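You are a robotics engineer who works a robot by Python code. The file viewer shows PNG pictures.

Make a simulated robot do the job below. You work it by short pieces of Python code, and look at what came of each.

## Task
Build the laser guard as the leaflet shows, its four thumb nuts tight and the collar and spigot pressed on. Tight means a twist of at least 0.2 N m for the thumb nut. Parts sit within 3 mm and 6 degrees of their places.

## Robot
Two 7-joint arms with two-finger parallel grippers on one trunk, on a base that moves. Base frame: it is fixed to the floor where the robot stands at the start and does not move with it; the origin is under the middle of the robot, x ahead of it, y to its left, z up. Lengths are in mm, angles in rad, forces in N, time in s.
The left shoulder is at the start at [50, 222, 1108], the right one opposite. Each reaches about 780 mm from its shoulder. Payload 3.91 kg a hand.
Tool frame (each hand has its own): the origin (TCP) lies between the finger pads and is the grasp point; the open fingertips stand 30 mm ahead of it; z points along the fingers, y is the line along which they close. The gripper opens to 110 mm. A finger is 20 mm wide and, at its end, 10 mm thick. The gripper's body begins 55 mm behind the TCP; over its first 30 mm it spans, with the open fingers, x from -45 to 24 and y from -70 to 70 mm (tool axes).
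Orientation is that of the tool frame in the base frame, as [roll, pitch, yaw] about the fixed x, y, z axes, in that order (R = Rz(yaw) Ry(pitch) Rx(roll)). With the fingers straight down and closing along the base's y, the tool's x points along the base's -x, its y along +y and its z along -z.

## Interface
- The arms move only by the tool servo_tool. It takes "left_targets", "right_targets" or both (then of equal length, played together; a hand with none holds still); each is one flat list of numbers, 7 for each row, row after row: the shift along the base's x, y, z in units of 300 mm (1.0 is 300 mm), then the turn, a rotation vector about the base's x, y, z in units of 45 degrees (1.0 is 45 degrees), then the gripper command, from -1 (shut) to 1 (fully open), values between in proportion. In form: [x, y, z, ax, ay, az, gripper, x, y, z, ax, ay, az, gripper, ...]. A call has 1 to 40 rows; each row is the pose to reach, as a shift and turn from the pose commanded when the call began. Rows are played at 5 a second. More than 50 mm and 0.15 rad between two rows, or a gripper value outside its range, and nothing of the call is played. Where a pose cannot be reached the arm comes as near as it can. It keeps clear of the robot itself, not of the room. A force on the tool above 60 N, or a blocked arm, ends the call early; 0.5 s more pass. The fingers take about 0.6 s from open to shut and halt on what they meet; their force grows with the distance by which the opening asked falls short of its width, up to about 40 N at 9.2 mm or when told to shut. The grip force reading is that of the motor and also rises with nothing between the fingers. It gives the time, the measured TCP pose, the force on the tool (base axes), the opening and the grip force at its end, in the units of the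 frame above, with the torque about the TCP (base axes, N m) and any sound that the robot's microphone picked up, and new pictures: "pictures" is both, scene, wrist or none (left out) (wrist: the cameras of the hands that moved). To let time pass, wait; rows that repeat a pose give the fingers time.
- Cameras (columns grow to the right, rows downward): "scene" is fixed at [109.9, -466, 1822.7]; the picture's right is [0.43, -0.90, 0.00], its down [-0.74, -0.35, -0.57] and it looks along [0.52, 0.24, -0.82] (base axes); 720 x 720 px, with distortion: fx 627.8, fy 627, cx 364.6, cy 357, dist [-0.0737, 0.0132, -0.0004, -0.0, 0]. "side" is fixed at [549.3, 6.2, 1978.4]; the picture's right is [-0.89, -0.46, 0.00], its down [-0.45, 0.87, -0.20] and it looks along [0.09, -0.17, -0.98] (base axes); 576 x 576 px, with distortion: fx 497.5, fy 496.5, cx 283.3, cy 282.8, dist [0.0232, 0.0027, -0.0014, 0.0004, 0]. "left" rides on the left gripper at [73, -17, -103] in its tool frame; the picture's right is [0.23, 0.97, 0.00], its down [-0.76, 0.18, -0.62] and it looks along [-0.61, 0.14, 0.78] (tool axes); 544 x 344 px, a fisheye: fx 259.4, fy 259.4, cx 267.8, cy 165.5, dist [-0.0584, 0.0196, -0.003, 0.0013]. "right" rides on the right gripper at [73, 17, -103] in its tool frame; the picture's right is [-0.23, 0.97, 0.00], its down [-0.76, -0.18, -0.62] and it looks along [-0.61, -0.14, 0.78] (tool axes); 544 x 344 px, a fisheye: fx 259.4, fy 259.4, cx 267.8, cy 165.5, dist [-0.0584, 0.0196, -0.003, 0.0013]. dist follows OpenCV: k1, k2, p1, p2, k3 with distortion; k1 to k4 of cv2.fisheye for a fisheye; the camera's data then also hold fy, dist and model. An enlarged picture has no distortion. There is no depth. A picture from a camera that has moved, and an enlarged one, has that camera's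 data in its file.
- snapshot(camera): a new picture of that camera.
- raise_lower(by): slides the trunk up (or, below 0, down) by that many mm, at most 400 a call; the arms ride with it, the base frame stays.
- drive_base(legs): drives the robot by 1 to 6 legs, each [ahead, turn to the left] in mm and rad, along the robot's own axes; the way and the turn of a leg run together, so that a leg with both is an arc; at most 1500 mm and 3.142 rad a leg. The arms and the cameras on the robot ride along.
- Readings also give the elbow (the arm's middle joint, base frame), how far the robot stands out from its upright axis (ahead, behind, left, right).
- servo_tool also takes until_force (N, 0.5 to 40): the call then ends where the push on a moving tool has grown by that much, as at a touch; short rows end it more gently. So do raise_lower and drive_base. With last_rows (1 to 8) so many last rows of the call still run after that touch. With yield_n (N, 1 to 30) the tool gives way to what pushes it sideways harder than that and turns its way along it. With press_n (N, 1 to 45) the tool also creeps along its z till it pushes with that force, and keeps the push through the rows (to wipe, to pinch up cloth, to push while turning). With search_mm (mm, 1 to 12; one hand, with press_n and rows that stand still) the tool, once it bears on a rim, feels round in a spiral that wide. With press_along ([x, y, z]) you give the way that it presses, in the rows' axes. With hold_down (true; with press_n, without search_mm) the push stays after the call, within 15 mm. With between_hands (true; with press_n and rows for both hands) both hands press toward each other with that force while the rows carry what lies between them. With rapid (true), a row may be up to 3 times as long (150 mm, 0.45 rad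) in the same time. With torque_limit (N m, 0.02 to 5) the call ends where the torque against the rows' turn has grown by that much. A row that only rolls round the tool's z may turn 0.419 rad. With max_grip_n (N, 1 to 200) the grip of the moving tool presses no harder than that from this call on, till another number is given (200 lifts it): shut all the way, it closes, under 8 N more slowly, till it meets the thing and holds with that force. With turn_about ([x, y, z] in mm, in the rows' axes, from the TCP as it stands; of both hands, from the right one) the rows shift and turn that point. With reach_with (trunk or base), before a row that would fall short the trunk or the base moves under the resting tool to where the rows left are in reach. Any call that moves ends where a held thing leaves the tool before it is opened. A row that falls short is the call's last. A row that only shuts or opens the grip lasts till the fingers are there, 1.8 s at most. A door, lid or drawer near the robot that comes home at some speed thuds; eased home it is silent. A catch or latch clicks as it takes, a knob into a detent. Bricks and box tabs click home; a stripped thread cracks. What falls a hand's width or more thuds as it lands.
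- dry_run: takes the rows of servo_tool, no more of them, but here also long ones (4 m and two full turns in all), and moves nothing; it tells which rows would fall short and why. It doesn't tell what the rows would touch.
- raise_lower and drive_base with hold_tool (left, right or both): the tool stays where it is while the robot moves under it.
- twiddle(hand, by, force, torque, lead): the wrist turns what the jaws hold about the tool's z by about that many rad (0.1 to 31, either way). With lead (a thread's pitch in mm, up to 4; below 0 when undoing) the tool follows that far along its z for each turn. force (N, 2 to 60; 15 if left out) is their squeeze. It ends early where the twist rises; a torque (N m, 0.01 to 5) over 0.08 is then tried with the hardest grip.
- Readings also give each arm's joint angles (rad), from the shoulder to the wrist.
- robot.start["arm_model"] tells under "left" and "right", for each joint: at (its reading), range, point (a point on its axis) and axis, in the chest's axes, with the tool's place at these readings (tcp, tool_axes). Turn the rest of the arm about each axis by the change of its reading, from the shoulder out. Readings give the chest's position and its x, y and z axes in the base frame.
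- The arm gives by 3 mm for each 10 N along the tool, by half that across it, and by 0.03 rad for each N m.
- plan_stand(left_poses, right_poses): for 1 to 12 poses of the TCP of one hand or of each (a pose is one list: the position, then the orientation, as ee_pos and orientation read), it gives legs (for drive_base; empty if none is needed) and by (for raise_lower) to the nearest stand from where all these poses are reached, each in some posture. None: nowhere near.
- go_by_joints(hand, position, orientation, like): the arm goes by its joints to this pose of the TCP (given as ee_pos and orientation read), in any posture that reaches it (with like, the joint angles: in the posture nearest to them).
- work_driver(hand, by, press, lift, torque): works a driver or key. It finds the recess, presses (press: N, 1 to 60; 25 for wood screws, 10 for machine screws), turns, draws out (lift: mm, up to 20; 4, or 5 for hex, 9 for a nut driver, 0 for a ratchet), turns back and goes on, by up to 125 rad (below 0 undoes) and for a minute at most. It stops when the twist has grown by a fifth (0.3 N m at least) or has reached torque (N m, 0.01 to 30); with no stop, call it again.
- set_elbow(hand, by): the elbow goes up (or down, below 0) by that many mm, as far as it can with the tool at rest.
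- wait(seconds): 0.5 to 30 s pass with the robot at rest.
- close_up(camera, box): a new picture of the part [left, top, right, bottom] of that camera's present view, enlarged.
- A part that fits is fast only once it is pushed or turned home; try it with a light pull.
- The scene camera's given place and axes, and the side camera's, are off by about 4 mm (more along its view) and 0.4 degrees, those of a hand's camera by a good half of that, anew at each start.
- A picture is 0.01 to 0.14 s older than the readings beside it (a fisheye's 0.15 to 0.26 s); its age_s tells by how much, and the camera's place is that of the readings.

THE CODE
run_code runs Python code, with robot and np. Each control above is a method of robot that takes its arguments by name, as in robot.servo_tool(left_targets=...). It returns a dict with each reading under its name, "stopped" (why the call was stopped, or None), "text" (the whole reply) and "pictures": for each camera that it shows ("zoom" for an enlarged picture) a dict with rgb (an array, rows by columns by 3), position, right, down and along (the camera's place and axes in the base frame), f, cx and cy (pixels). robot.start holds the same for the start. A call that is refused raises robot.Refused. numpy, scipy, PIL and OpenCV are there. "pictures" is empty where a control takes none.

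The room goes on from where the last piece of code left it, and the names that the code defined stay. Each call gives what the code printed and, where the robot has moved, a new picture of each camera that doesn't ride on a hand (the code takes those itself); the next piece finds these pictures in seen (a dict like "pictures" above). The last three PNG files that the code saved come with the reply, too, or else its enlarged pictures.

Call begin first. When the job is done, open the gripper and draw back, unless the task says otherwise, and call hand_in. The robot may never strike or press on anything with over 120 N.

Request:
begin()

```text
The code runs in /workdir/runs/start0.
clock: 0.0
left_ee_pos: [402.3, 40.1, 1194.9]
left_orientation: [-3.139, 0.001, -3.141]
left_ft_force: [1.0, 0.6, -0.2]
left_ft_torque: [0.01, 0.01, 0.0]
left_opening: 110.1
left_gripper_force: 0.0
left_joint angles: [2.096, 0.255, -1.354, 1.34, -1.115, 1.993, -1.897]
left_elbow: [299.6, 277.8, 1255.9]
right_ee_pos: [272.7, -297.5, 1135.0]
right_orientation: [3.141, 0.0, 3.139]
right_ft_force: [0.0, 0.0, 0.7]
right_ft_torque: [0.0, 0.0, -0.04]
right_opening: 110.0
right_gripper_force: 0.0
right_joint angles: [0.017, 2.037, 0.602, 2.128, -0.836, 1.777, -2.361]
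right_elbow: [62.8, -484.5, 1249.8]
trunk travel left (down, up): [-350.0, 132.0]
robot x, y, heading: [-3.9, 1.5, 0.002]
stands out: [447.0, 293.0, 345.0, 556.0]
chest position: [0.5, -0.9, 1107.7]
chest axes: [[1.0, 0.0, 0.0], [0.0, 1.0, 0.0], [0.0, 0.0, 1.0]]
at 0 s; pictures: scene, side
```

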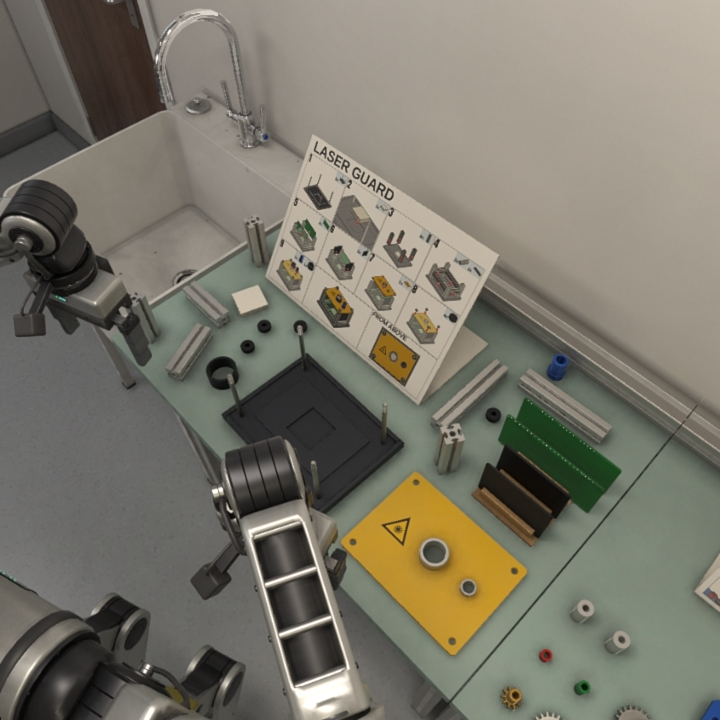

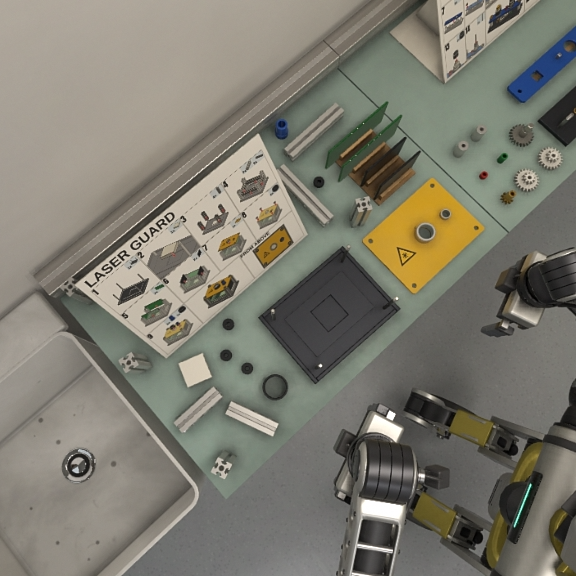

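```python
import numpy as np, cv2
from PIL import Image
print(robot.start.keys())
print({k:v for k,v in robot.start['pictures']['scene'].items() if k!='rgb'})
r=robot.close_up(camera='scene', box=[260,125,510,410])
print(r.keys()); print(r['text'])
z=r['pictures']['zoom']; print(z['rgb'].shape, {k:v for k,v in z.items() if k!='rgb'})
```

```text
dict_keys(['stopped', 'text', 'clock', 'left_ee_pos', 'left_orientation', 'left_ft_force', 'left_ft_torque', 'left_opening', 'left_gripper_force', 'left_joint angles', 'left_elbow', 'right_ee_pos', 'right_orientation', 'right_ft_force', 'right_ft_torque', 'right_opening', 'right_gripper_force', 'right_joint angles', 'right_elbow', 'trunk travel left (down, up)', 'robot x, y, heading', 'stands out', 'chest position', 'chest axes', 'pictures', 'arm_model'])
{'position': array([ 109.9, -466. , 1822.7]), 'right': array([ 0.4262, -0.9046,  0.    ]), 'down': array([-0.7416, -0.3494, -0.5727]), 'along': array([ 0.5181,  0.2441, -0.8198]), 'f': 627.8, 'cx': 364.6, 'cy': 357.0, 'fy': 627.0, 'dist': array([-0.0737,  0.0132, -0.0004, -0.    ,  0.    ]), 'model': 'radial', 'age_s': 0.102}
dict_keys(['stopped', 'text', '2.49 times; it has an f, cx and cy of its own', 'pictures'])
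2.49 times; it has an f, cx and cy of its own
(720, 720, 3) {'position': array([ 109.9, -466. , 1822.7]), 'right': array([ 0.4262, -0.9046,  0.    ]), 'down': array([-0.7416, -0.3494, -0.5727]), 'along': array([ 0.5181,  0.2441, -0.8198]), 'f': 1565.4, 'cx': 308.2, 'cy': 587.0, 'age_s': 0.102}
at 0 s; pictures: 002_zoom.png
```

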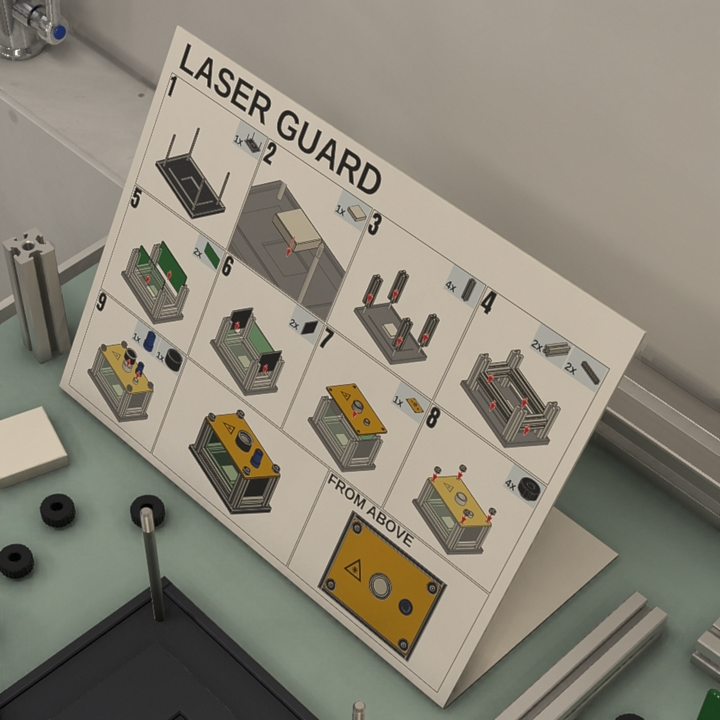

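```python
def zoom(cam,box,name=None):
    r=robot.close_up(camera=cam, box=[int(round(b)) for b in box])
    z=r['pictures']['zoom']
    if name: Image.fromarray(z['rgb']).save(name)
    return z
z1=zoom('scene',[285,145,395,255],'a.png')
z2=zoom('scene',[375,205,485,315],'b.png')
z3=zoom('scene',[268,210,378,320],'c.png')
```

```text
at 0 s; pictures: a.png, b.png, c.png
```

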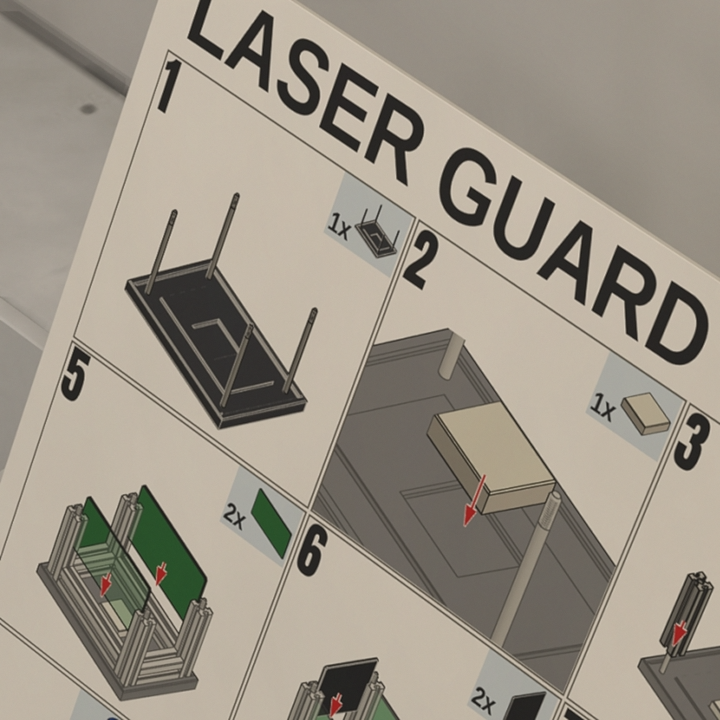

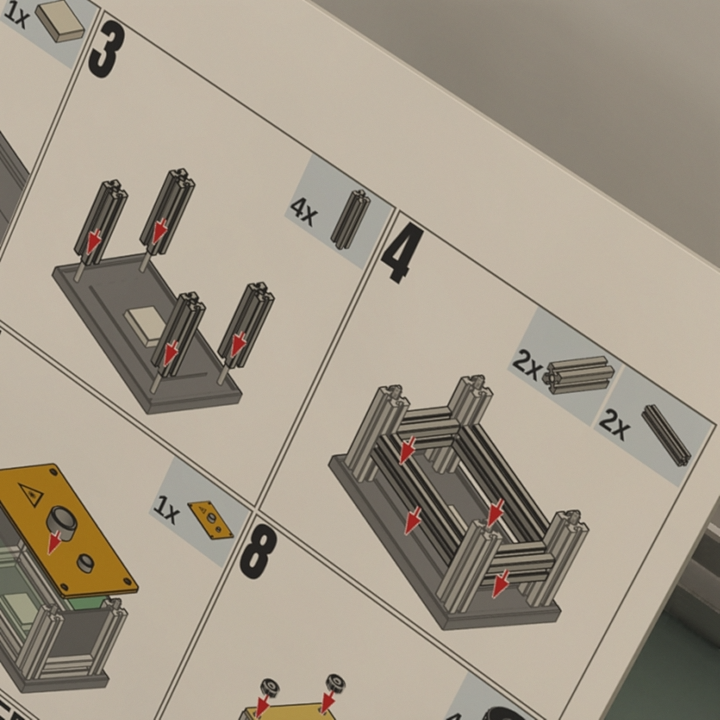

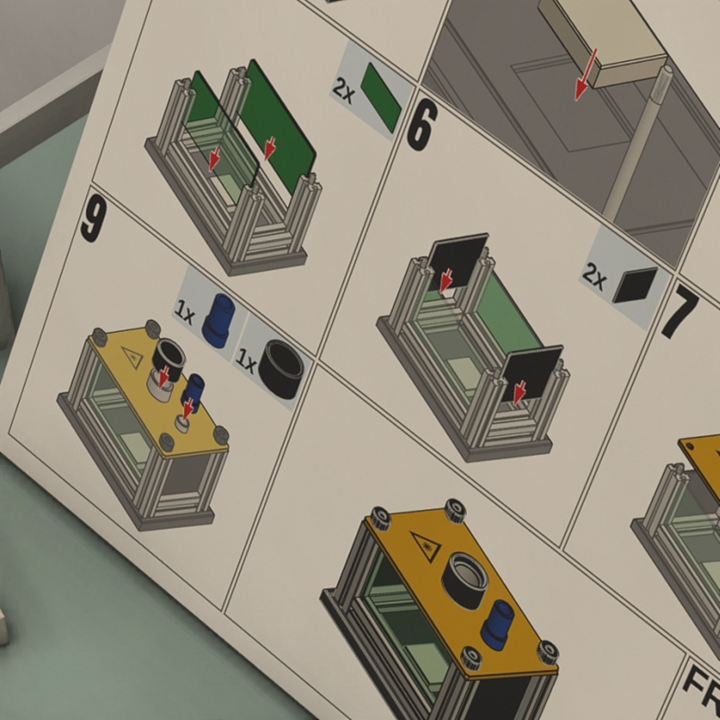

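```python
z1=zoom('scene',[350,260,460,370],'a.png')
z2=zoom('scene',[310,280,430,400],'b.png')
z3=zoom('side',[70,130,310,370],'c.png')
```

```text
at 0 s; pictures: a.png, b.png, c.png
```

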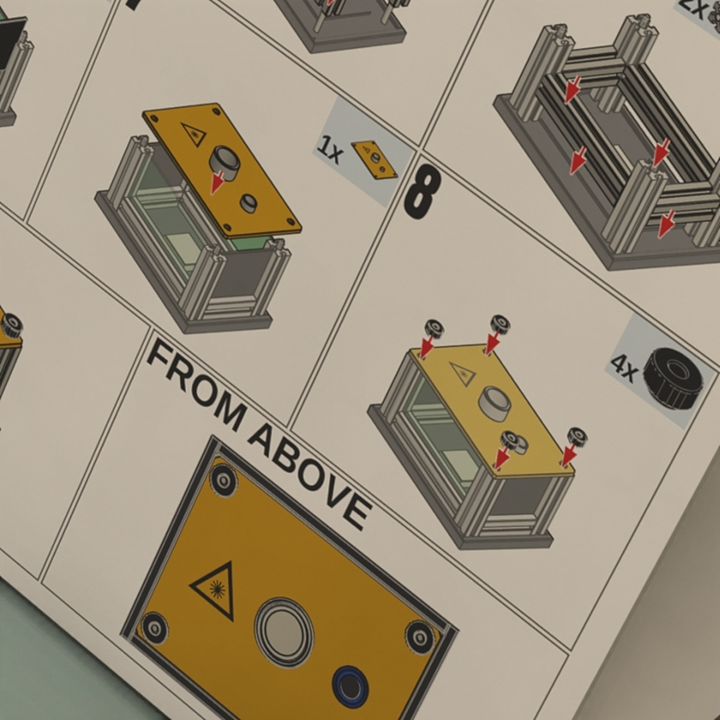

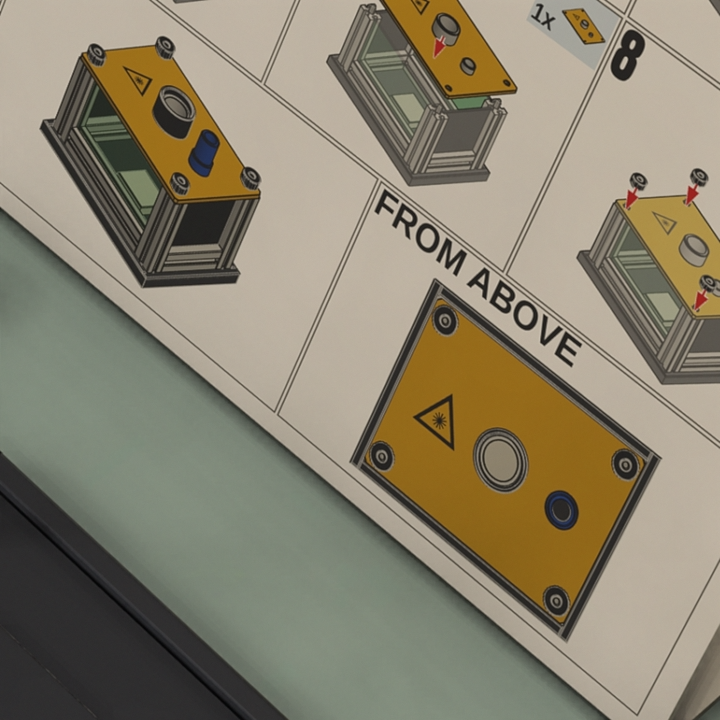

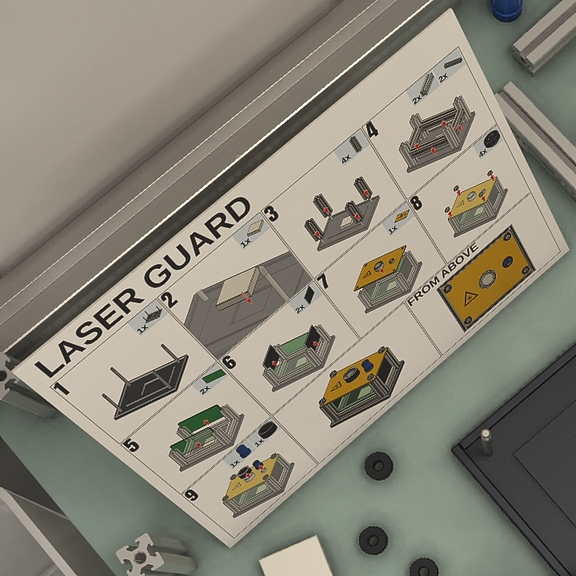

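```python
z1=zoom('scene',[110,200,330,420],'a.png')
z2=zoom('scene',[200,310,420,530],'b.png')
z3=zoom('scene',[415,340,635,560],'c.png')
```

```text
at 0 s; pictures: a.png, b.png, c.png
```

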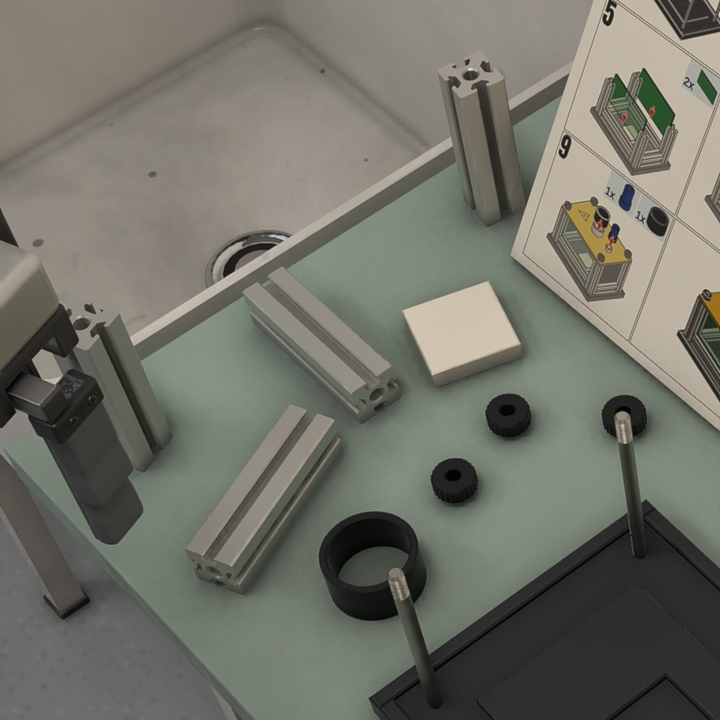

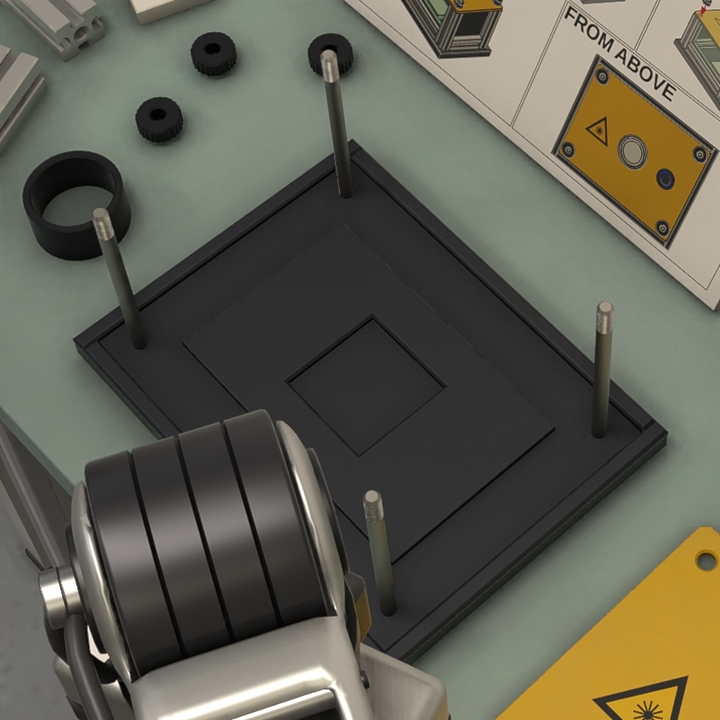

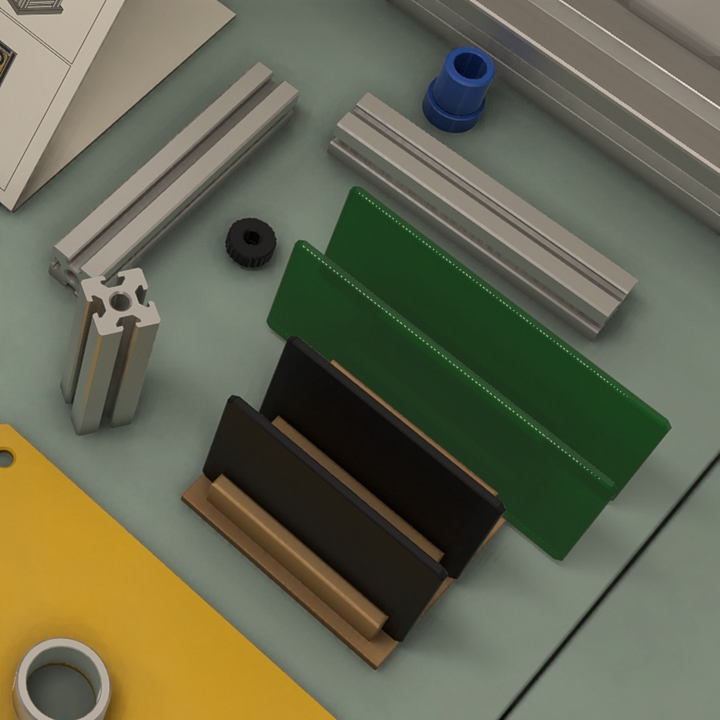

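```python
s1=zoom('side',[110,310,300,500],'a.png')
s2=zoom('side',[245,225,415,395],'b.png')
s3=zoom('side',[265,85,435,255],'c.png')
```

```text
at 0 s; pictures: a.png, b.png, c.png
```

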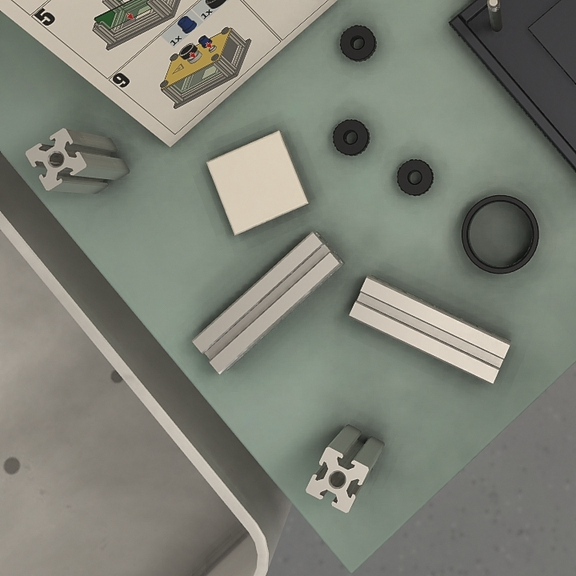

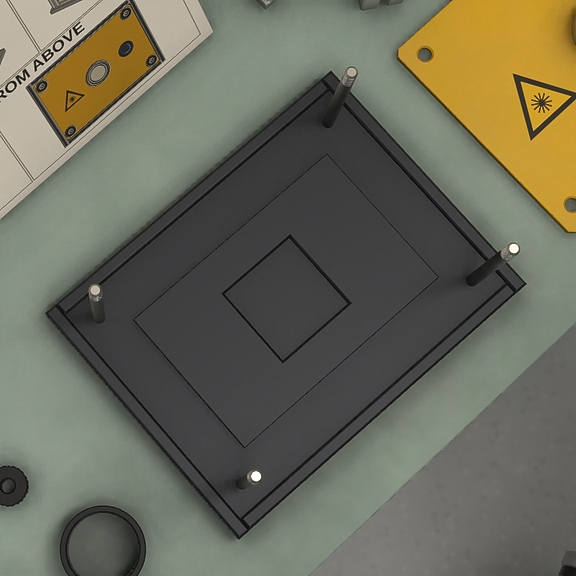

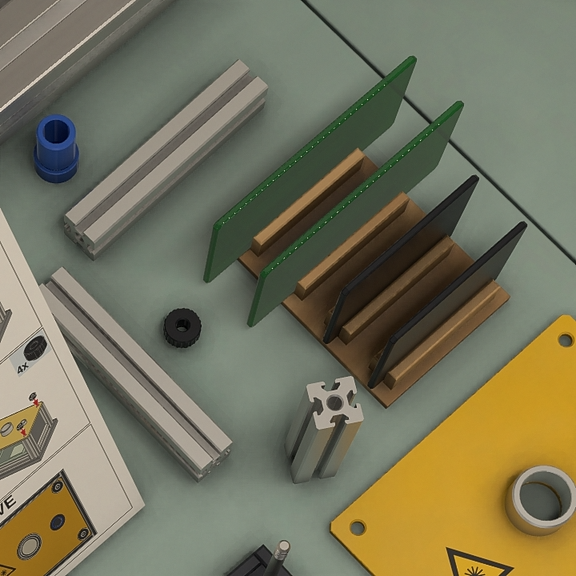

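```python
s4=zoom('side',[20,230,160,370],'a.png')
s5=zoom('side',[350,160,500,310],'b.png')
z4=zoom('scene',[335,460,545,670],'c.png')
import json
print(json.dumps(robot.start['arm_model'],default=lambda x:np.array(x).tolist()))
```

```text
{"left": {"at": [2.09527, 0.25499, -1.35455, 1.34076, -1.11492, 1.99386, -1.89752], "range": [[-1.15192, 2.96706], [-0.40143, 2.56563], [-2.56563, 2.56563], [0.03491, 2.51327], [-2.86234, 2.86234], [-2.00713, 2.00713], [-3.00197, 3.00197]], "point": [[50.0, 157.8, 0.0], [50.0, 222.2, 0.0], [124.8, 244.8, 43.3], [301.4, 278.4, 150.4], [344.3, 208.1, 196.4], [401.9, 39.1, 276.9], [401.9, 39.1, 221.9]], "axis": [[0.0, -1.0, 0.0], [-0.5008, 0.0, 0.8656], [-0.8376, -0.2522, -0.4846], [0.536, -0.2076, -0.8183], [-0.294, 0.8627, -0.4114], [0.9465, 0.3226, 0.0001], [-0.0004, 0.0009, 1.0]], "slides": [false, false, false, false, false, false, false], "tcp": [401.9, 39.0, 86.9], "tool_axes": [[-1.0, -0.0018, -0.0004], [-0.0018, 1.0, -0.0009], [0.0004, -0.0009, -1.0]]}, "right": {"at": [0.01815, 2.0368, 0.60179, 2.12756, -0.83566, 1.77657, -2.36073], "range": [[-1.15192, 2.96706], [-0.40143, 2.56563], [-2.56563, 2.56563], [0.03491, 2.51327], [-2.86234, 2.86234], [-2.00713, 2.00713], [-3.00197, 3.00197]], "point": [[50.0, -157.8, 0.0], [50.0, -222.2, 0.0], [49.3, -302.0, 40.1], [63.9, -483.0, 144.1], [136.5, -432.1, 176.1], [272.9, -297.4, 216.2], [272.9, -297.3, 161.2]], "axis": [[0.0, -1.0, 0.0], [-0.9998, 0.0, -0.0182], [-0.0082, -0.8934, 0.4493], [-0.5795, 0.3704, 0.726], [0.6962, 0.688, 0.2047], [-0.7029, 0.7113, -0.0002], [0.0004, 0.0001, -1.0]], "slides": [false, false, false, false, false, false, false], "tcp": [272.9, -297.3, 26.2], "tool_axes": [[-1.0, 0.0014, -0.0004], [0.0014, 1.0, 0.0001], [0.0004, 0.0001, -1.0]]}}
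at 0 s; pictures: a.png, b.png, c.png
```

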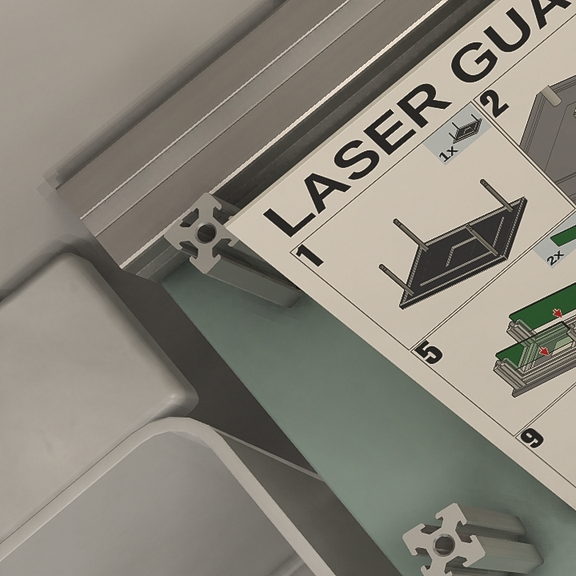

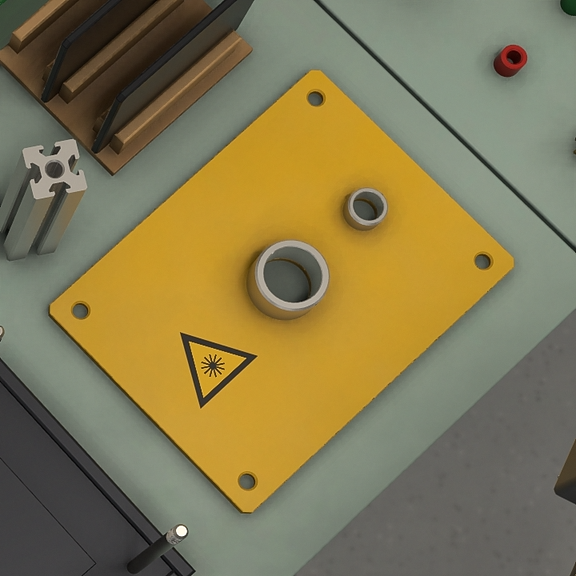

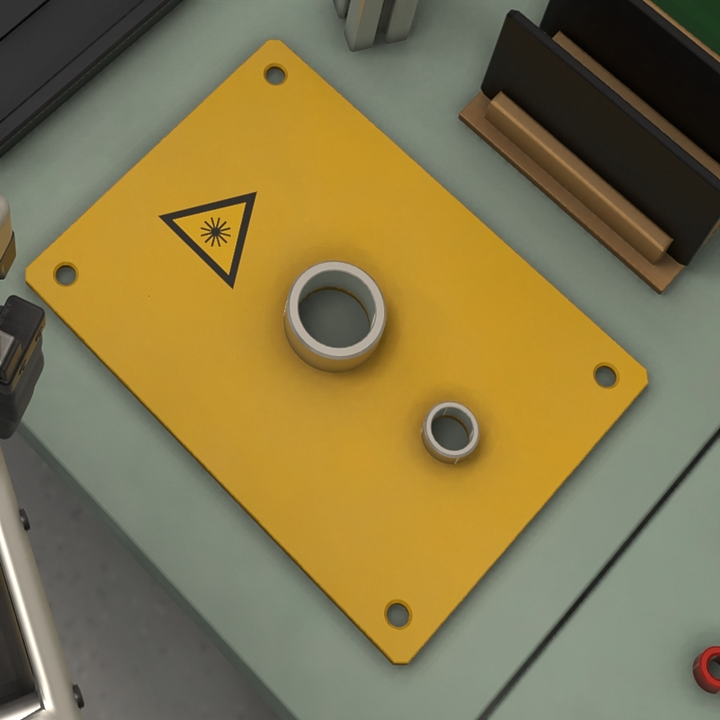

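```python
np.set_printoptions(precision=1,suppress=True,linewidth=150)
from scipy.spatial.transform import Rotation as Rot
def ray(c,px):
    px=np.array(px,float)
    f=c['f']; fy=c.get('fy',f)
    K=np.array([[f,0,c['cx']],[0,fy,c['cy']],[0,0,1]],float)
    if 'dist' in c and c['dist'] is not None:
        if c.get('model')=='fisheye':
            u=cv2.fisheye.undistortPoints(px.reshape(1,1,2),K,np.array(c['dist'],float).reshape(4,1)).ravel()
        else:
            u=cv2.undistortPoints(px.reshape(1,1,2),K,np.array(c['dist'],float)).ravel()
    else: u=np.array([(px[0]-c['cx'])/f,(px[1]-c['cy'])/fy])
    d=np.array(c['right'])*u[0]+np.array(c['down'])*u[1]+np.array(c['along'])
    return np.array(c['position'],float),d/np.linalg.norm(d)
def onz(c,px,z):
    o,d=ray(c,px); return o+d*(z-o[2])/d[2]
def tri(*obs):
    A=np.zeros((3,3));b=np.zeros(3);rs=[]
    for c,px in obs:
        o,d=ray(c,px);M=np.eye(3)-np.outer(d,d);A+=M;b+=M@o;rs.append((o,M))
    p=np.linalg.solve(A,b)
    return p,[round(float(np.linalg.norm(M@(p-o))),2) for o,M in rs]
def proj(c,P):
    P=np.atleast_2d(np.array(P,float))-np.array(c['position'])
    R=np.array([c['right'],c['down'],c['along']],float)
    Q=P@R.T
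    f=c['f']; fy=c.get('fy',f)
    K=np.array([[f,0,c['cx']],[0,fy,c['cy']],[0,0,1]],float)
    if 'dist' in c and c['dist'] is not None:
        if c.get('model')=='fisheye':
            u=cv2.fisheye.distortPoints((Q[:,:2]/Q[:,2:]).reshape(-1,1,2),K,np.array(c['dist'],float).reshape(4,1)).reshape(-1,2)
        else:
            u=cv2.projectPoints(Q,np.zeros(3),np.zeros(3),K,np.array(c['dist'],float))[0].reshape(-1,2)
    else: u=Q[:,:2]/Q[:,2:]*[f,fy]+[c['cx'],c['cy']]
    return u if len(u)>1 else u[0]
zA=zoom('scene',[110,200,330,420]); zB=zoom('scene',[200,310,420,530]); zC=zoom('scene',[415,340,635,560]); zD=z4
sA,sB,sC,sD=s1,s2,s3,s5
T={}
def t(n,*o):
    p,e=tri(*o);T[n]=p;print(n,p,e)
t('rodFL top',(zB,(329,56)),(sB,(96,290)))
t('rodNL top',(zB,(100,214)),(sB,(255,477)))
t('rodFR top',(zB,(605,307)),(sB,(351,73)))
t('rodNR top',(zB,(373,496)),(sB,(514,248)))
t('rodFL bot',(zB,(346,193)),(sB,(99,318)))
t('rodFR bot',(zB,(599,433)),(sB,(330,122)))
t('rodNR bot',(zB,(389,610)),(sB,(473,280)))
t('base c FL',(zB,(354,139)),(sB,(46,313)))
t('base c NL',(zB,(74,341)),(sB,(240,540)))
t('base c FR',(zB,(667,431)),(sB,(332,71)))
t('pocket FL',(zB,(372,314)),(sB,(222,294)))
t('pocket NL',(zB,(285,381)),(sB,(283,362)))
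t('pocket FR',(zB,(447,386)),(sB,(290,235)))
t('pocket NR',(zB,(360,456)),(sB,(352,303)))
t('postA top',(zA,(471,75)),(sA,(56,159)))
t('postB top',(zA,(83,323)),(sA,(338,479)))
t('postC top',(zC,(121,301)),(sC,(335,402)))
t('tile1',(zA,(403,311)),(sA,(236,235)))
t('tile2',(zA,(488,281)),(sA,(206,160)))
t('tile3',(zA,(521,344)),(sA,(280,130)))
t('tile4',(zA,(434,376)),(sA,(309,204)))
t('nut1',(zA,(508,410)),(sA,(351,137)))
t('nut2',(zA,(454,476)),(sA,(415,177)))
t('nut3',(zA,(624,411)),(sA,(358,43)))
t('nut4',(zC,(252,238)),(sC,(182,325)))
t('collar',(zA,(372,552)),(sA,(500,235)))
t('spigot',(zC,(470,66)),(sC,(56,131)))
t('lid h1',(zD,(275,74)),(sD,(81,310)))
t('lid h2',(zD,(65,273)),(sD,(247,481)))
t('lid h3',(zD,(398,614)),(sD,(483,261)))
t('lid h4',(zD,(606,375)),(sD,(316,98)))
t('lid big',(zD,(337,311)),(sD,(292,273)))
t('lid small',(zD,(452,428)),(sD,(367,206)))
```

```text
rodFL top [ 629.4 -106.3 1016.3] [1.26, 1.26]
rodNL top [ 500.3  -53.2 1015.6] [1.4, 1.4]
rodFR top [ 555.6 -290.7 1015.6] [1.06, 1.06]
rodNR top [ 425.8 -239.2 1016.9] [1.32, 1.32]
rodFL bot [ 629.4 -105.3  892.5] [1.55, 1.55]
rodFR bot [ 554.1 -291.8  893.2] [1.21, 1.21]
rodNR bot [ 424.6 -239.3  892.8] [1.54, 1.54]
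base c FL [661.7 -92.6 894.8] [0.96, 0.96]
base c NL [485.2 -21.5 894.4] [1.28, 1.28]
base c FR [ 568.3 -323.   896.2] [1.09, 1.09]
pocket FL [ 565.6 -155.5  895.9] [1.5, 1.5]
pocket NL [ 510.9 -134.   896.7] [1.61, 1.61]
pocket FR [ 543.8 -210.6  896.4] [1.34, 1.34]
pocket NR [ 488.7 -189.1  897.8] [0.96, 0.96]
postA top [836.4 112.3 987.1] [1.36, 1.36]
postB top [579.1 200.4 989.1] [1.24, 1.24]
postC top [ 568.1 -397.2  987.6] [0.96, 0.96]
tile1 [724.7 109.5 891. ] [1.11, 1.11]
tile2 [768.6  74.6 890.8] [2.28, 2.28]
tile3 [732.7  31.3 891.3] [1.38, 1.38]
tile4 [689.9  66.8 889.7] [0.66, 0.66]
nut1 [685.2  12.3 892.5] [1.28, 1.28]
nut2 [631.4  16.2 891.8] [1.43, 1.43]
nut3 [713.2 -49.2 892.6] [1.0, 1.0]
nut4 [ 687.1 -439.   889.7] [0.95, 0.95]
collar [559.7  23.3 905.5] [0.56, 0.56]
spigot [ 822.9 -513.4  919.6] [0.74, 0.74]
lid h1 [ 517.7 -366.7  883. ] [1.25, 1.25]
lid h2 [ 386.8 -317.4  883. ] [1.65, 1.65]
lid h3 [ 316.7 -506.   880.2] [1.23, 1.23]
lid h4 [ 448.3 -554.9  880.8] [0.77, 0.77]
lid big [ 417.6 -437.2  901.7] [1.8, 1.8]
lid small [ 394.2 -500.4  892. ] [1.11, 1.11]
at 0 s; pictures: 018_zoom.png, 019_zoom.png, 020_zoom.png
```

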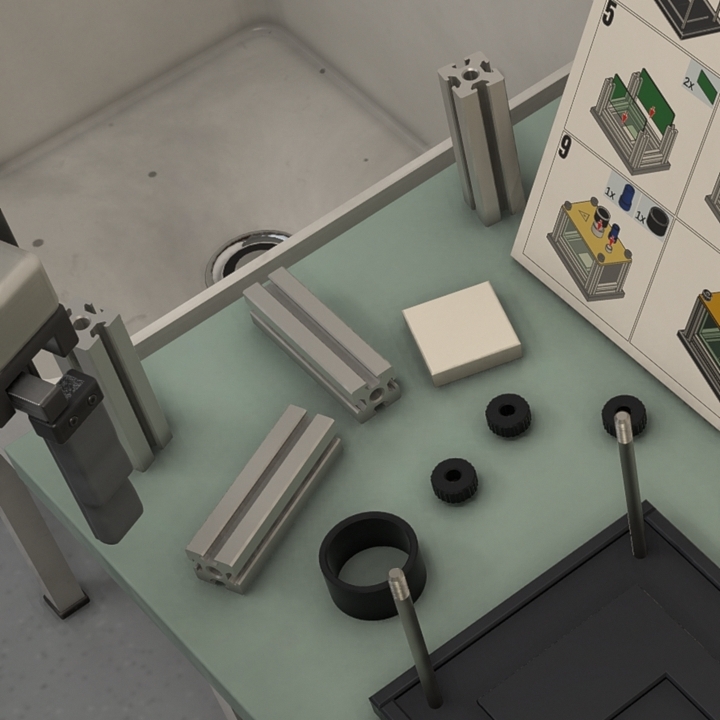

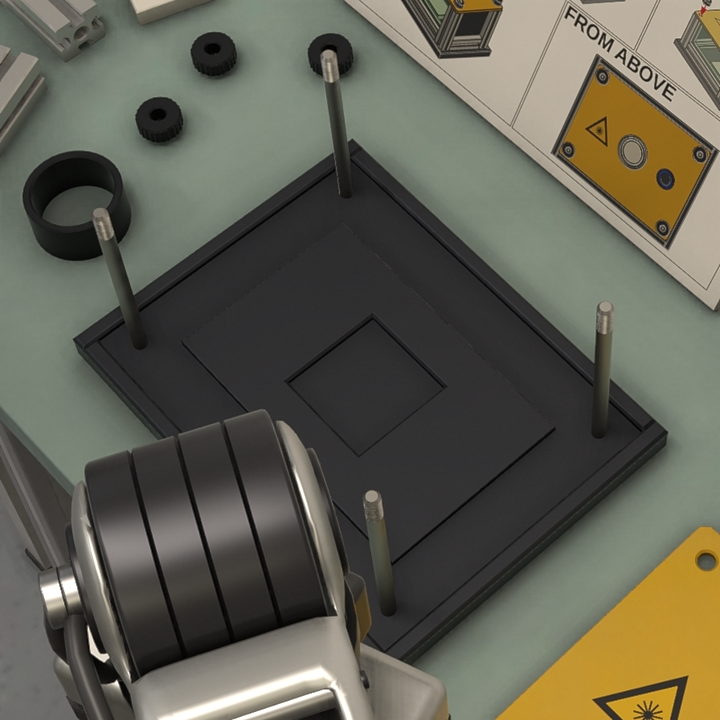

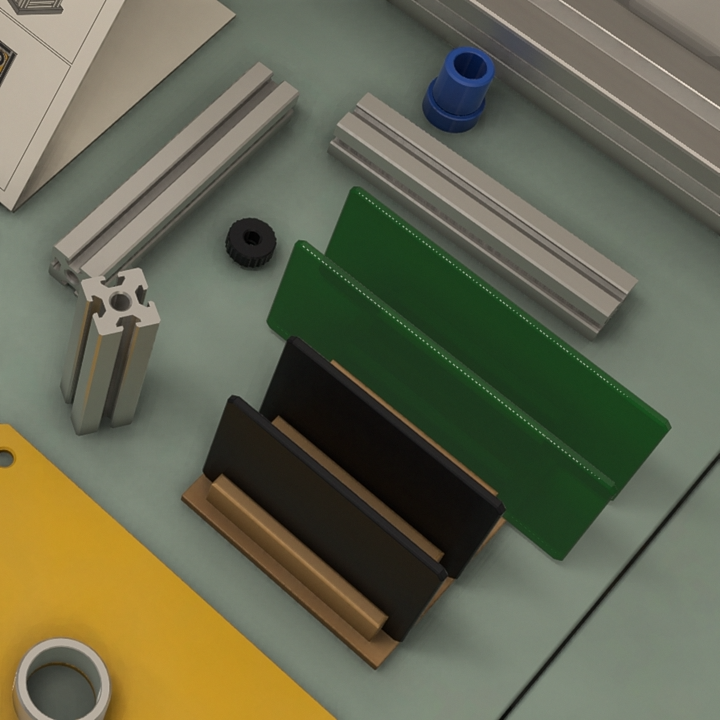

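```python
S0=robot.start['pictures']['scene']; D0=robot.start['pictures']['side']
th=np.radians(-21.8)
U=np.array([np.cos(th),np.sin(th),0]);V=np.array([-np.sin(th),np.cos(th),0]);Z=np.array([0,0,1.])
RB=np.array([U,V,Z]).T
def toB(p): return RB.T@np.array(p,float)
def frB(*p): return RB@np.array(p if len(p)==3 else p[0],float)
zL=zoom('scene',[260,125,510,410]); sL=zoom('side',[70,130,310,370])
t('leaf TL',(zL,(178,26)),(sL,(12,360)))
t('leaf TR',(zL,(647,333)),(sL,(451,8)))
t('leaf BL',(zL,(60,386)),(sL,(229,547)))
t('leaf BR',(zL,(443,708)),(sL,(569,250)))
T['leaf foot']=onz(zL,(619,553),878)
T['postD top']=onz(s4,(206,233),988)
T['table c']=onz(sA,(352,573),878)
T['table c2']=onz(s4,(160,283),878)
T['table e']=onz(sD,(294,576),878)
T['table e2']=onz(sD,(576,315),878)
t('grn1 a',(zC,(354,187)),(sC,(218,221)))
t('grn1 b',(zC,(669,422)),(sC,(414,57)))
t('grn2 a',(zC,(300,241)),(sC,(264,268)))
t('grn2 b',(zC,(614,484)),(sC,(461,102)))
t('blk1 a',(zC,(292,338)),(sC,(344,285)))
t('blk1 b',(zC,(503,507)),(sC,(476,177)))
t('blk2 a',(zC,(233,397)),(sC,(390,331)))
t('blk2 b',(zC,(445,574)),(sC,(525,222)))
t('rail1 a',(zC,(367,93)),(sC,(63,213)))
t('rail1 b',(zC,(638,281)),(sC,(240,59)))
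t('rail2 a',(zC,(299,90)),(sC,(62,267)))
t('srail1 a',(zA,(243,291)),(sA,(218,374)))
t('srail2 a',(zA,(185,549)),(sA,(494,383)))
for k,v in T.items(): print(k,toB(v))
def ortho(c,z,u0,u1,v0,v1,s=1.0):
    us=np.arange(u1,u0,-1/s); vs=np.arange(v1,v0,-1/s)
    UU,VV=np.meshgrid(us,vs,indexing='ij')
    P=np.stack([UU,VV,np.full_like(UU,z)],-1).reshape(-1,3)@RB.T
    px=proj(c,P).reshape(len(us),len(vs),2).astype(np.float32)
    return cv2.remap(c['rgb'],px[...,0],px[...,1],cv2.INTER_CUBIC)
im=ortho(D0,878,-100,1100,-600,700,0.8)
Image.fromarray(im).save('a.png')
```

```text
leaf TL [ 938.9   20.6 1146.5] [5.4, 5.4]
leaf TR [ 794.1 -368.1 1142.6] [0.51, 0.51]
leaf BL [799.8  78.4 881.2] [1.75, 1.75]
leaf BR [ 652.7 -315.   881.3] [0.95, 0.95]
grn1 a [ 687.2 -478.8  971.1] [2.14, 2.14]
grn1 b [ 626.3 -645.7  968.5] [0.37, 0.37]
grn2 a [ 647.  -464.   969.9] [2.1, 2.1]
grn2 b [ 585.1 -629.8  969.1] [0.02, 0.02]
blk1 a [ 596.2 -477.2  968.3] [2.77, 2.77]
blk1 b [ 554.3 -587.5  966.4] [0.0, 0.0]
blk2 a [ 556.3 -462.3  967.3] [3.54, 3.54]
blk2 b [ 512.8 -572.6  967. ] [0.56, 0.56]
rail1 a [ 793.8 -468.1  904.1] [1.63, 1.63]
rail1 b [ 737.9 -628.4  905.4] [0.44, 0.44]
rail2 a [ 776.5 -432.6  906.8] [0.28, 0.28]
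srail1 a [686.9 194.7 906.9] [1.5, 1.5]
srail2 a [516.7 113.3 909.9] [1.95, 1.95]
rodFL top [ 623.9  135.1 1016.3]
rodNL top [ 484.3  136.4 1015.6]
rodFR top [ 623.9  -63.6 1015.6]
rodNR top [ 484.1  -63.9 1016.9]
rodFL bot [623.5 136.  892.5]
rodFR bot [622.8 -65.1 893.2]
rodNR bot [483.1 -64.5 892.8]
base c FL [648.7 159.7 894.8]
base c NL [458.5 160.3 894.4]
base c FR [647.6 -88.9 896.2]
pocket FL [582.9  65.6 895.9]
pocket NL [524.1  65.3 896.7]
pocket FR [583.2   6.4 896.4]
pocket NR [524.    6.  897.8]
postA top [734.9 414.8 987.1]
postB top [463.3 401.1 989.1]
postC top [ 675.  -157.8  987.6]
tile1 [632.2 370.8 891. ]
tile2 [685.9 354.7 890.8]
tile3 [668.7 301.2 891.3]
tile4 [615.7 318.2 889.7]
nut1 [631.7 265.9 892.5]
nut2 [580.2 249.5 891.8]
nut3 [680.5 219.2 892.6]
nut4 [ 801.  -152.5  889.7]
collar [511.  229.5 905.5]
spigot [ 954.7 -171.1  919.6]
lid h1 [ 616.9 -148.2  883. ]
lid h2 [ 477.  -151.1  883. ]
lid h3 [ 482.  -352.2  880.2]
lid h4 [ 622.3 -348.8  880.8]
lid big [ 550.1 -250.9  901.7]
lid small [ 551.8 -318.2  892. ]
leaf TL [ 864.1  367.8 1146.5]
leaf TR [ 874.   -46.8 1142.6]
leaf BL [713.5 369.8 881.2]
leaf BR [723.  -50.1 881.3]
leaf foot [916.1 -44.6 878. ]
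postD top [933.7 410.7 988. ]
table c [406.2 453.6 878. ]
table c2 [974.9 468.3 878. ]
table e [ 419.9 -135.1  878. ]
table e2 [ 423.  -372.1  878. ]
grn1 a [ 815.9 -189.4  971.1]
grn1 b [ 821.3 -367.   968.5]
grn2 a [ 773.  -190.5  969.9]
grn2 b [ 777.1 -367.5  969.1]
blk1 a [ 730.8 -221.6  968.3]
blk1 b [ 732.8 -339.7  966.4]
blk2 a [ 688.2 -222.6  967.3]
blk2 b [ 688.7 -341.2  967. ]
rail1 a [ 910.9 -139.8  904.1]
rail1 b [ 918.5 -309.4  905.4]
rail2 a [ 881.7 -113.3  906.8]
srail1 a [565.5 435.9 906.9]
srail2 a [437.7 297.1 909.9]
at 0 s; pictures: a.png
```

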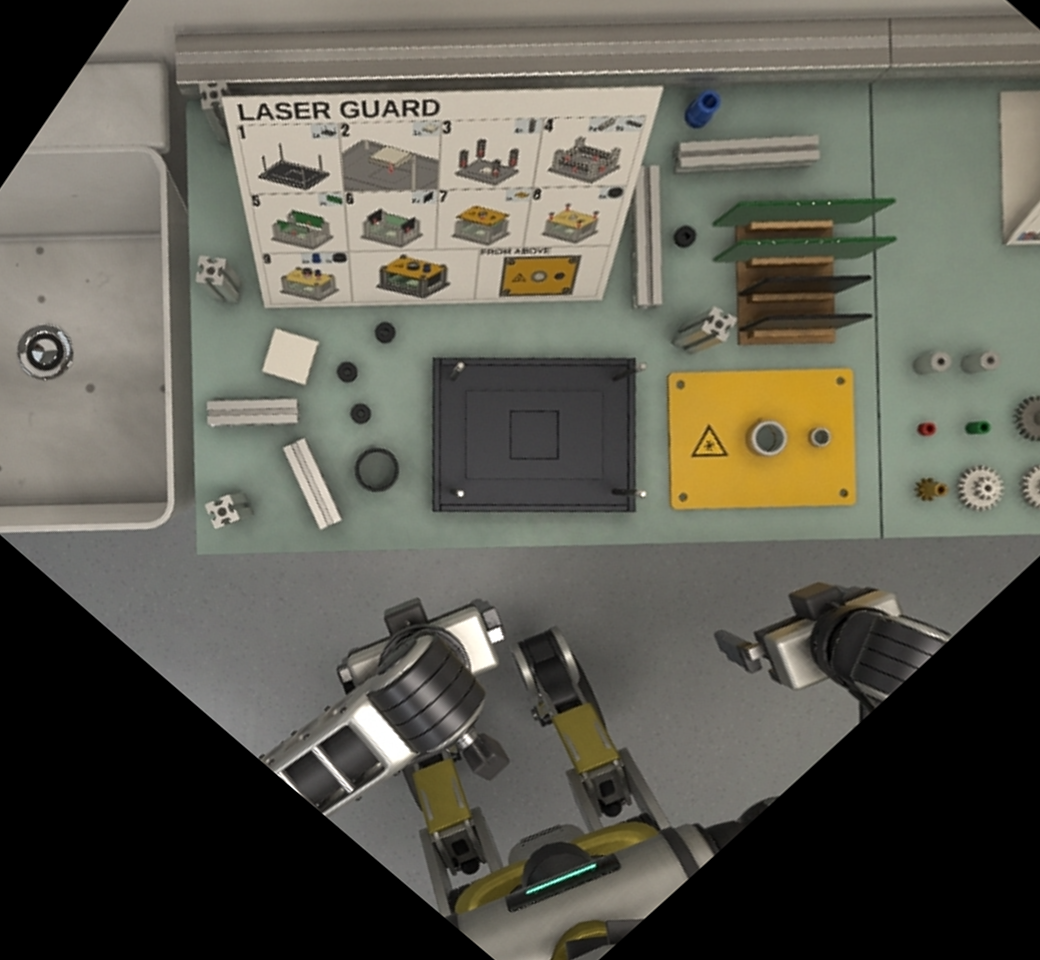

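```python
ST={'r':robot.start}
G={'left':1.0,'right':1.0}
def upd(r):
    if 'left_ee_pos' in r or 'right_ee_pos' in r:
        d=dict(ST['r']); d.update(r); ST['r']=d
    return r
def pose(h):
    r=ST['r']; return np.array(r[h+'_ee_pos'],float), Rot.from_euler('xyz',r[h+'_orientation']).as_matrix()
def Rz(a): return Rot.from_euler('z',a,degrees=True).as_matrix()
RD=np.diag([-1.,1,-1])
def Rdown(yaw=0,tilt=0,tdir=0):
    # yaw (deg, bench frame): 0 => tool x along -u, y along +v.  tilt: fingers lean toward bench direction tdir
    ax=Rz(tdir)@np.array([0,-1.,0])
    return RB@Rot.from_rotvec(ax*np.radians(tilt)).as_matrix()@Rz(yaw)@RD
def eul(R): return Rot.from_matrix(R).as_euler('xyz').tolist()
def P6(pB,R): return frB(pB).tolist()+eul(R)
for h in ('left','right'):
    r=robot.snapshot(camera=h); c=r['pictures'][h]; print({k:v for k,v in c.items() if k!='rgb'})
    Image.fromarray(c['rgb']).resize((1088,688),Image.LANCZOS).save(h+'.png')
for yaw in (0,180,90,-90):
    r=robot.plan_stand(left_poses=[P6([650,336,915],Rdown(yaw)),P6([624,-64,1130],Rdown(yaw)),P6([484,136,940],Rdown(yaw)),P6([735,415,1000],Rdown(yaw))])
    print(yaw,r['text'])
```

```text
{'position': array([ 329.1,   22. , 1297.2]), 'right': array([-0.2,  1. , -0. ]), 'down': array([0.8, 0.2, 0.6]), 'along': array([ 0.6,  0.1, -0.8]), 'f': 259.4, 'cx': 267.8, 'cy': 165.5, 'fy': 259.4, 'dist': array([-0.1,  0. , -0. ,  0. ]), 'model': 'fisheye', 'age_s': 0.213}
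{'position': array([ 200.8, -280.7, 1237. ]), 'right': array([ 0.2,  1. , -0. ]), 'down': array([ 0.8, -0.2,  0.6]), 'along': array([ 0.6, -0.1, -0.8]), 'f': 259.4, 'cx': 267.8, 'cy': 165.5, 'fy': 259.4, 'dist': array([-0.1,  0. , -0. ,  0. ]), 'model': 'fisheye', 'age_s': 0.184}
0 legs: [[225.0, 0.0], [0.0, -0.524]]
by: 100.0
180 legs: [[225.0, 0.0], [0.0, -0.524]]
by: 100.0
90 legs: [[225.0, 0.0], [0.0, -0.524]]
by: 100.0
-90 legs: [[225.0, 0.0], [0.0, -0.524]]
by: 100.0
at 0 s; pictures: scene, side, left.png, right.png
```

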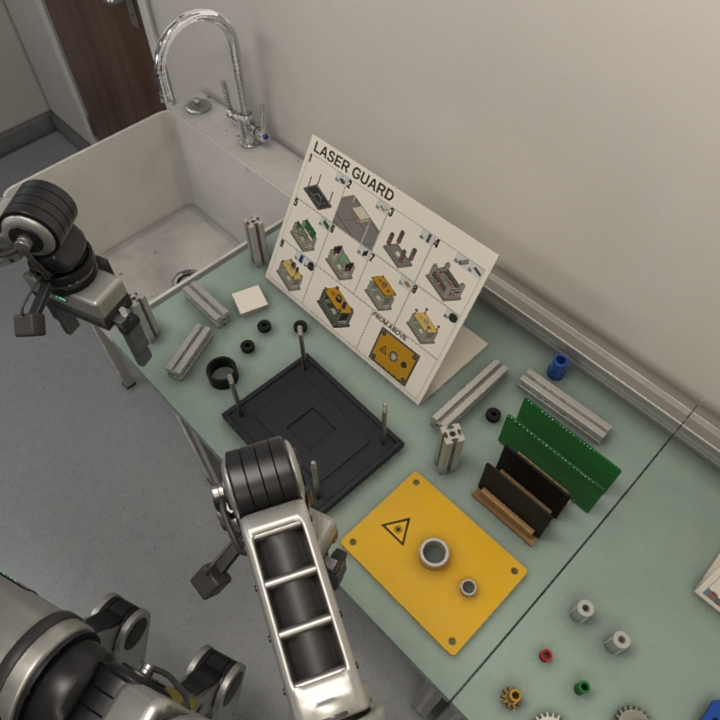

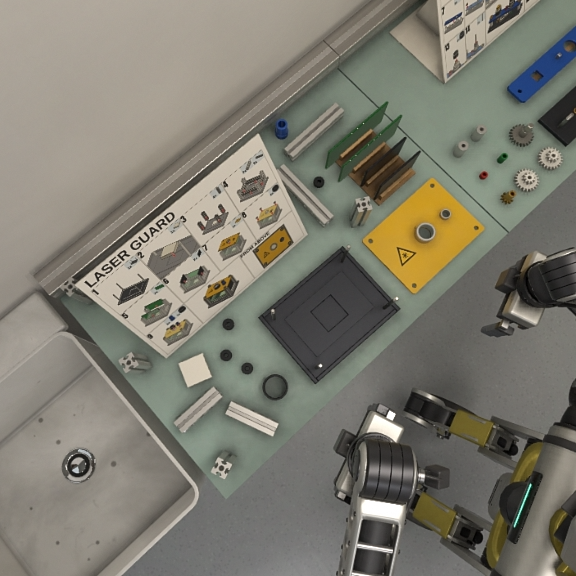

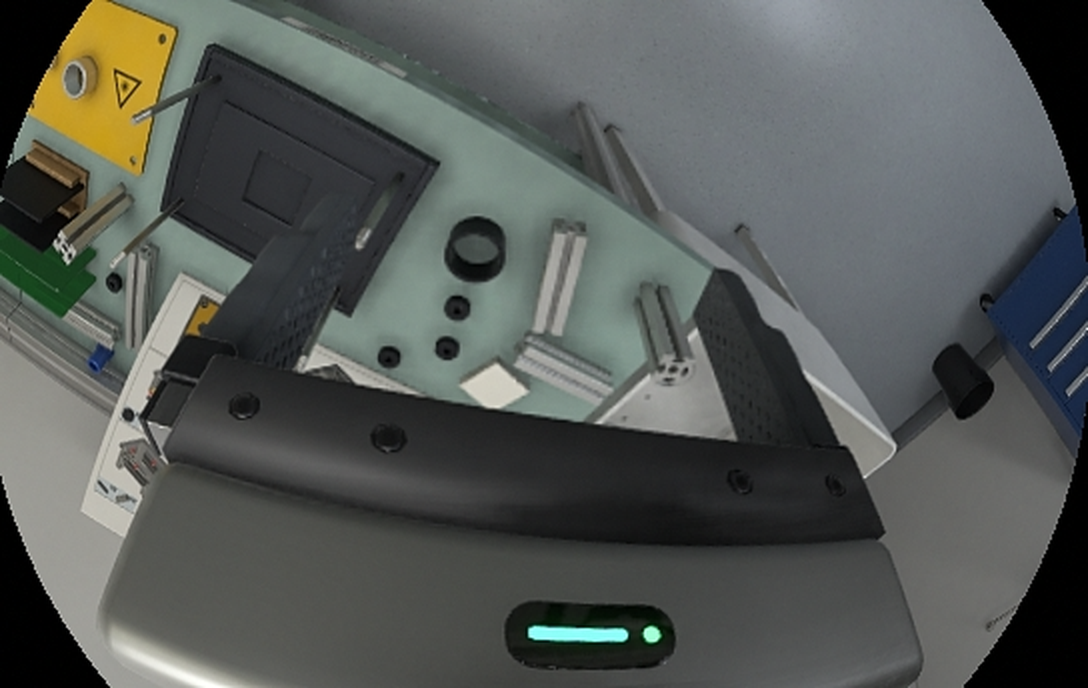

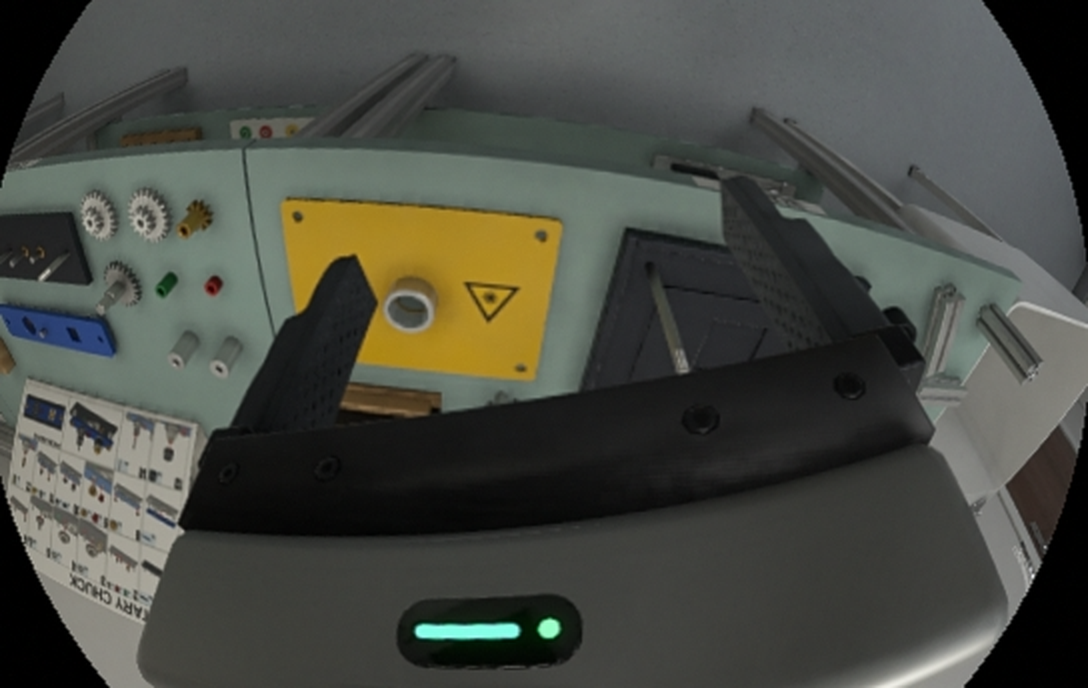

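```python
za=zoom('scene',[60,540,260,720],'a.png'); sa=zoom('side',[390,360,576,546],'b.png')
zb=zoom('right',[40,0,500,160],'c.png')
```

```text
at 0 s; pictures: a.png, b.png, c.png
```

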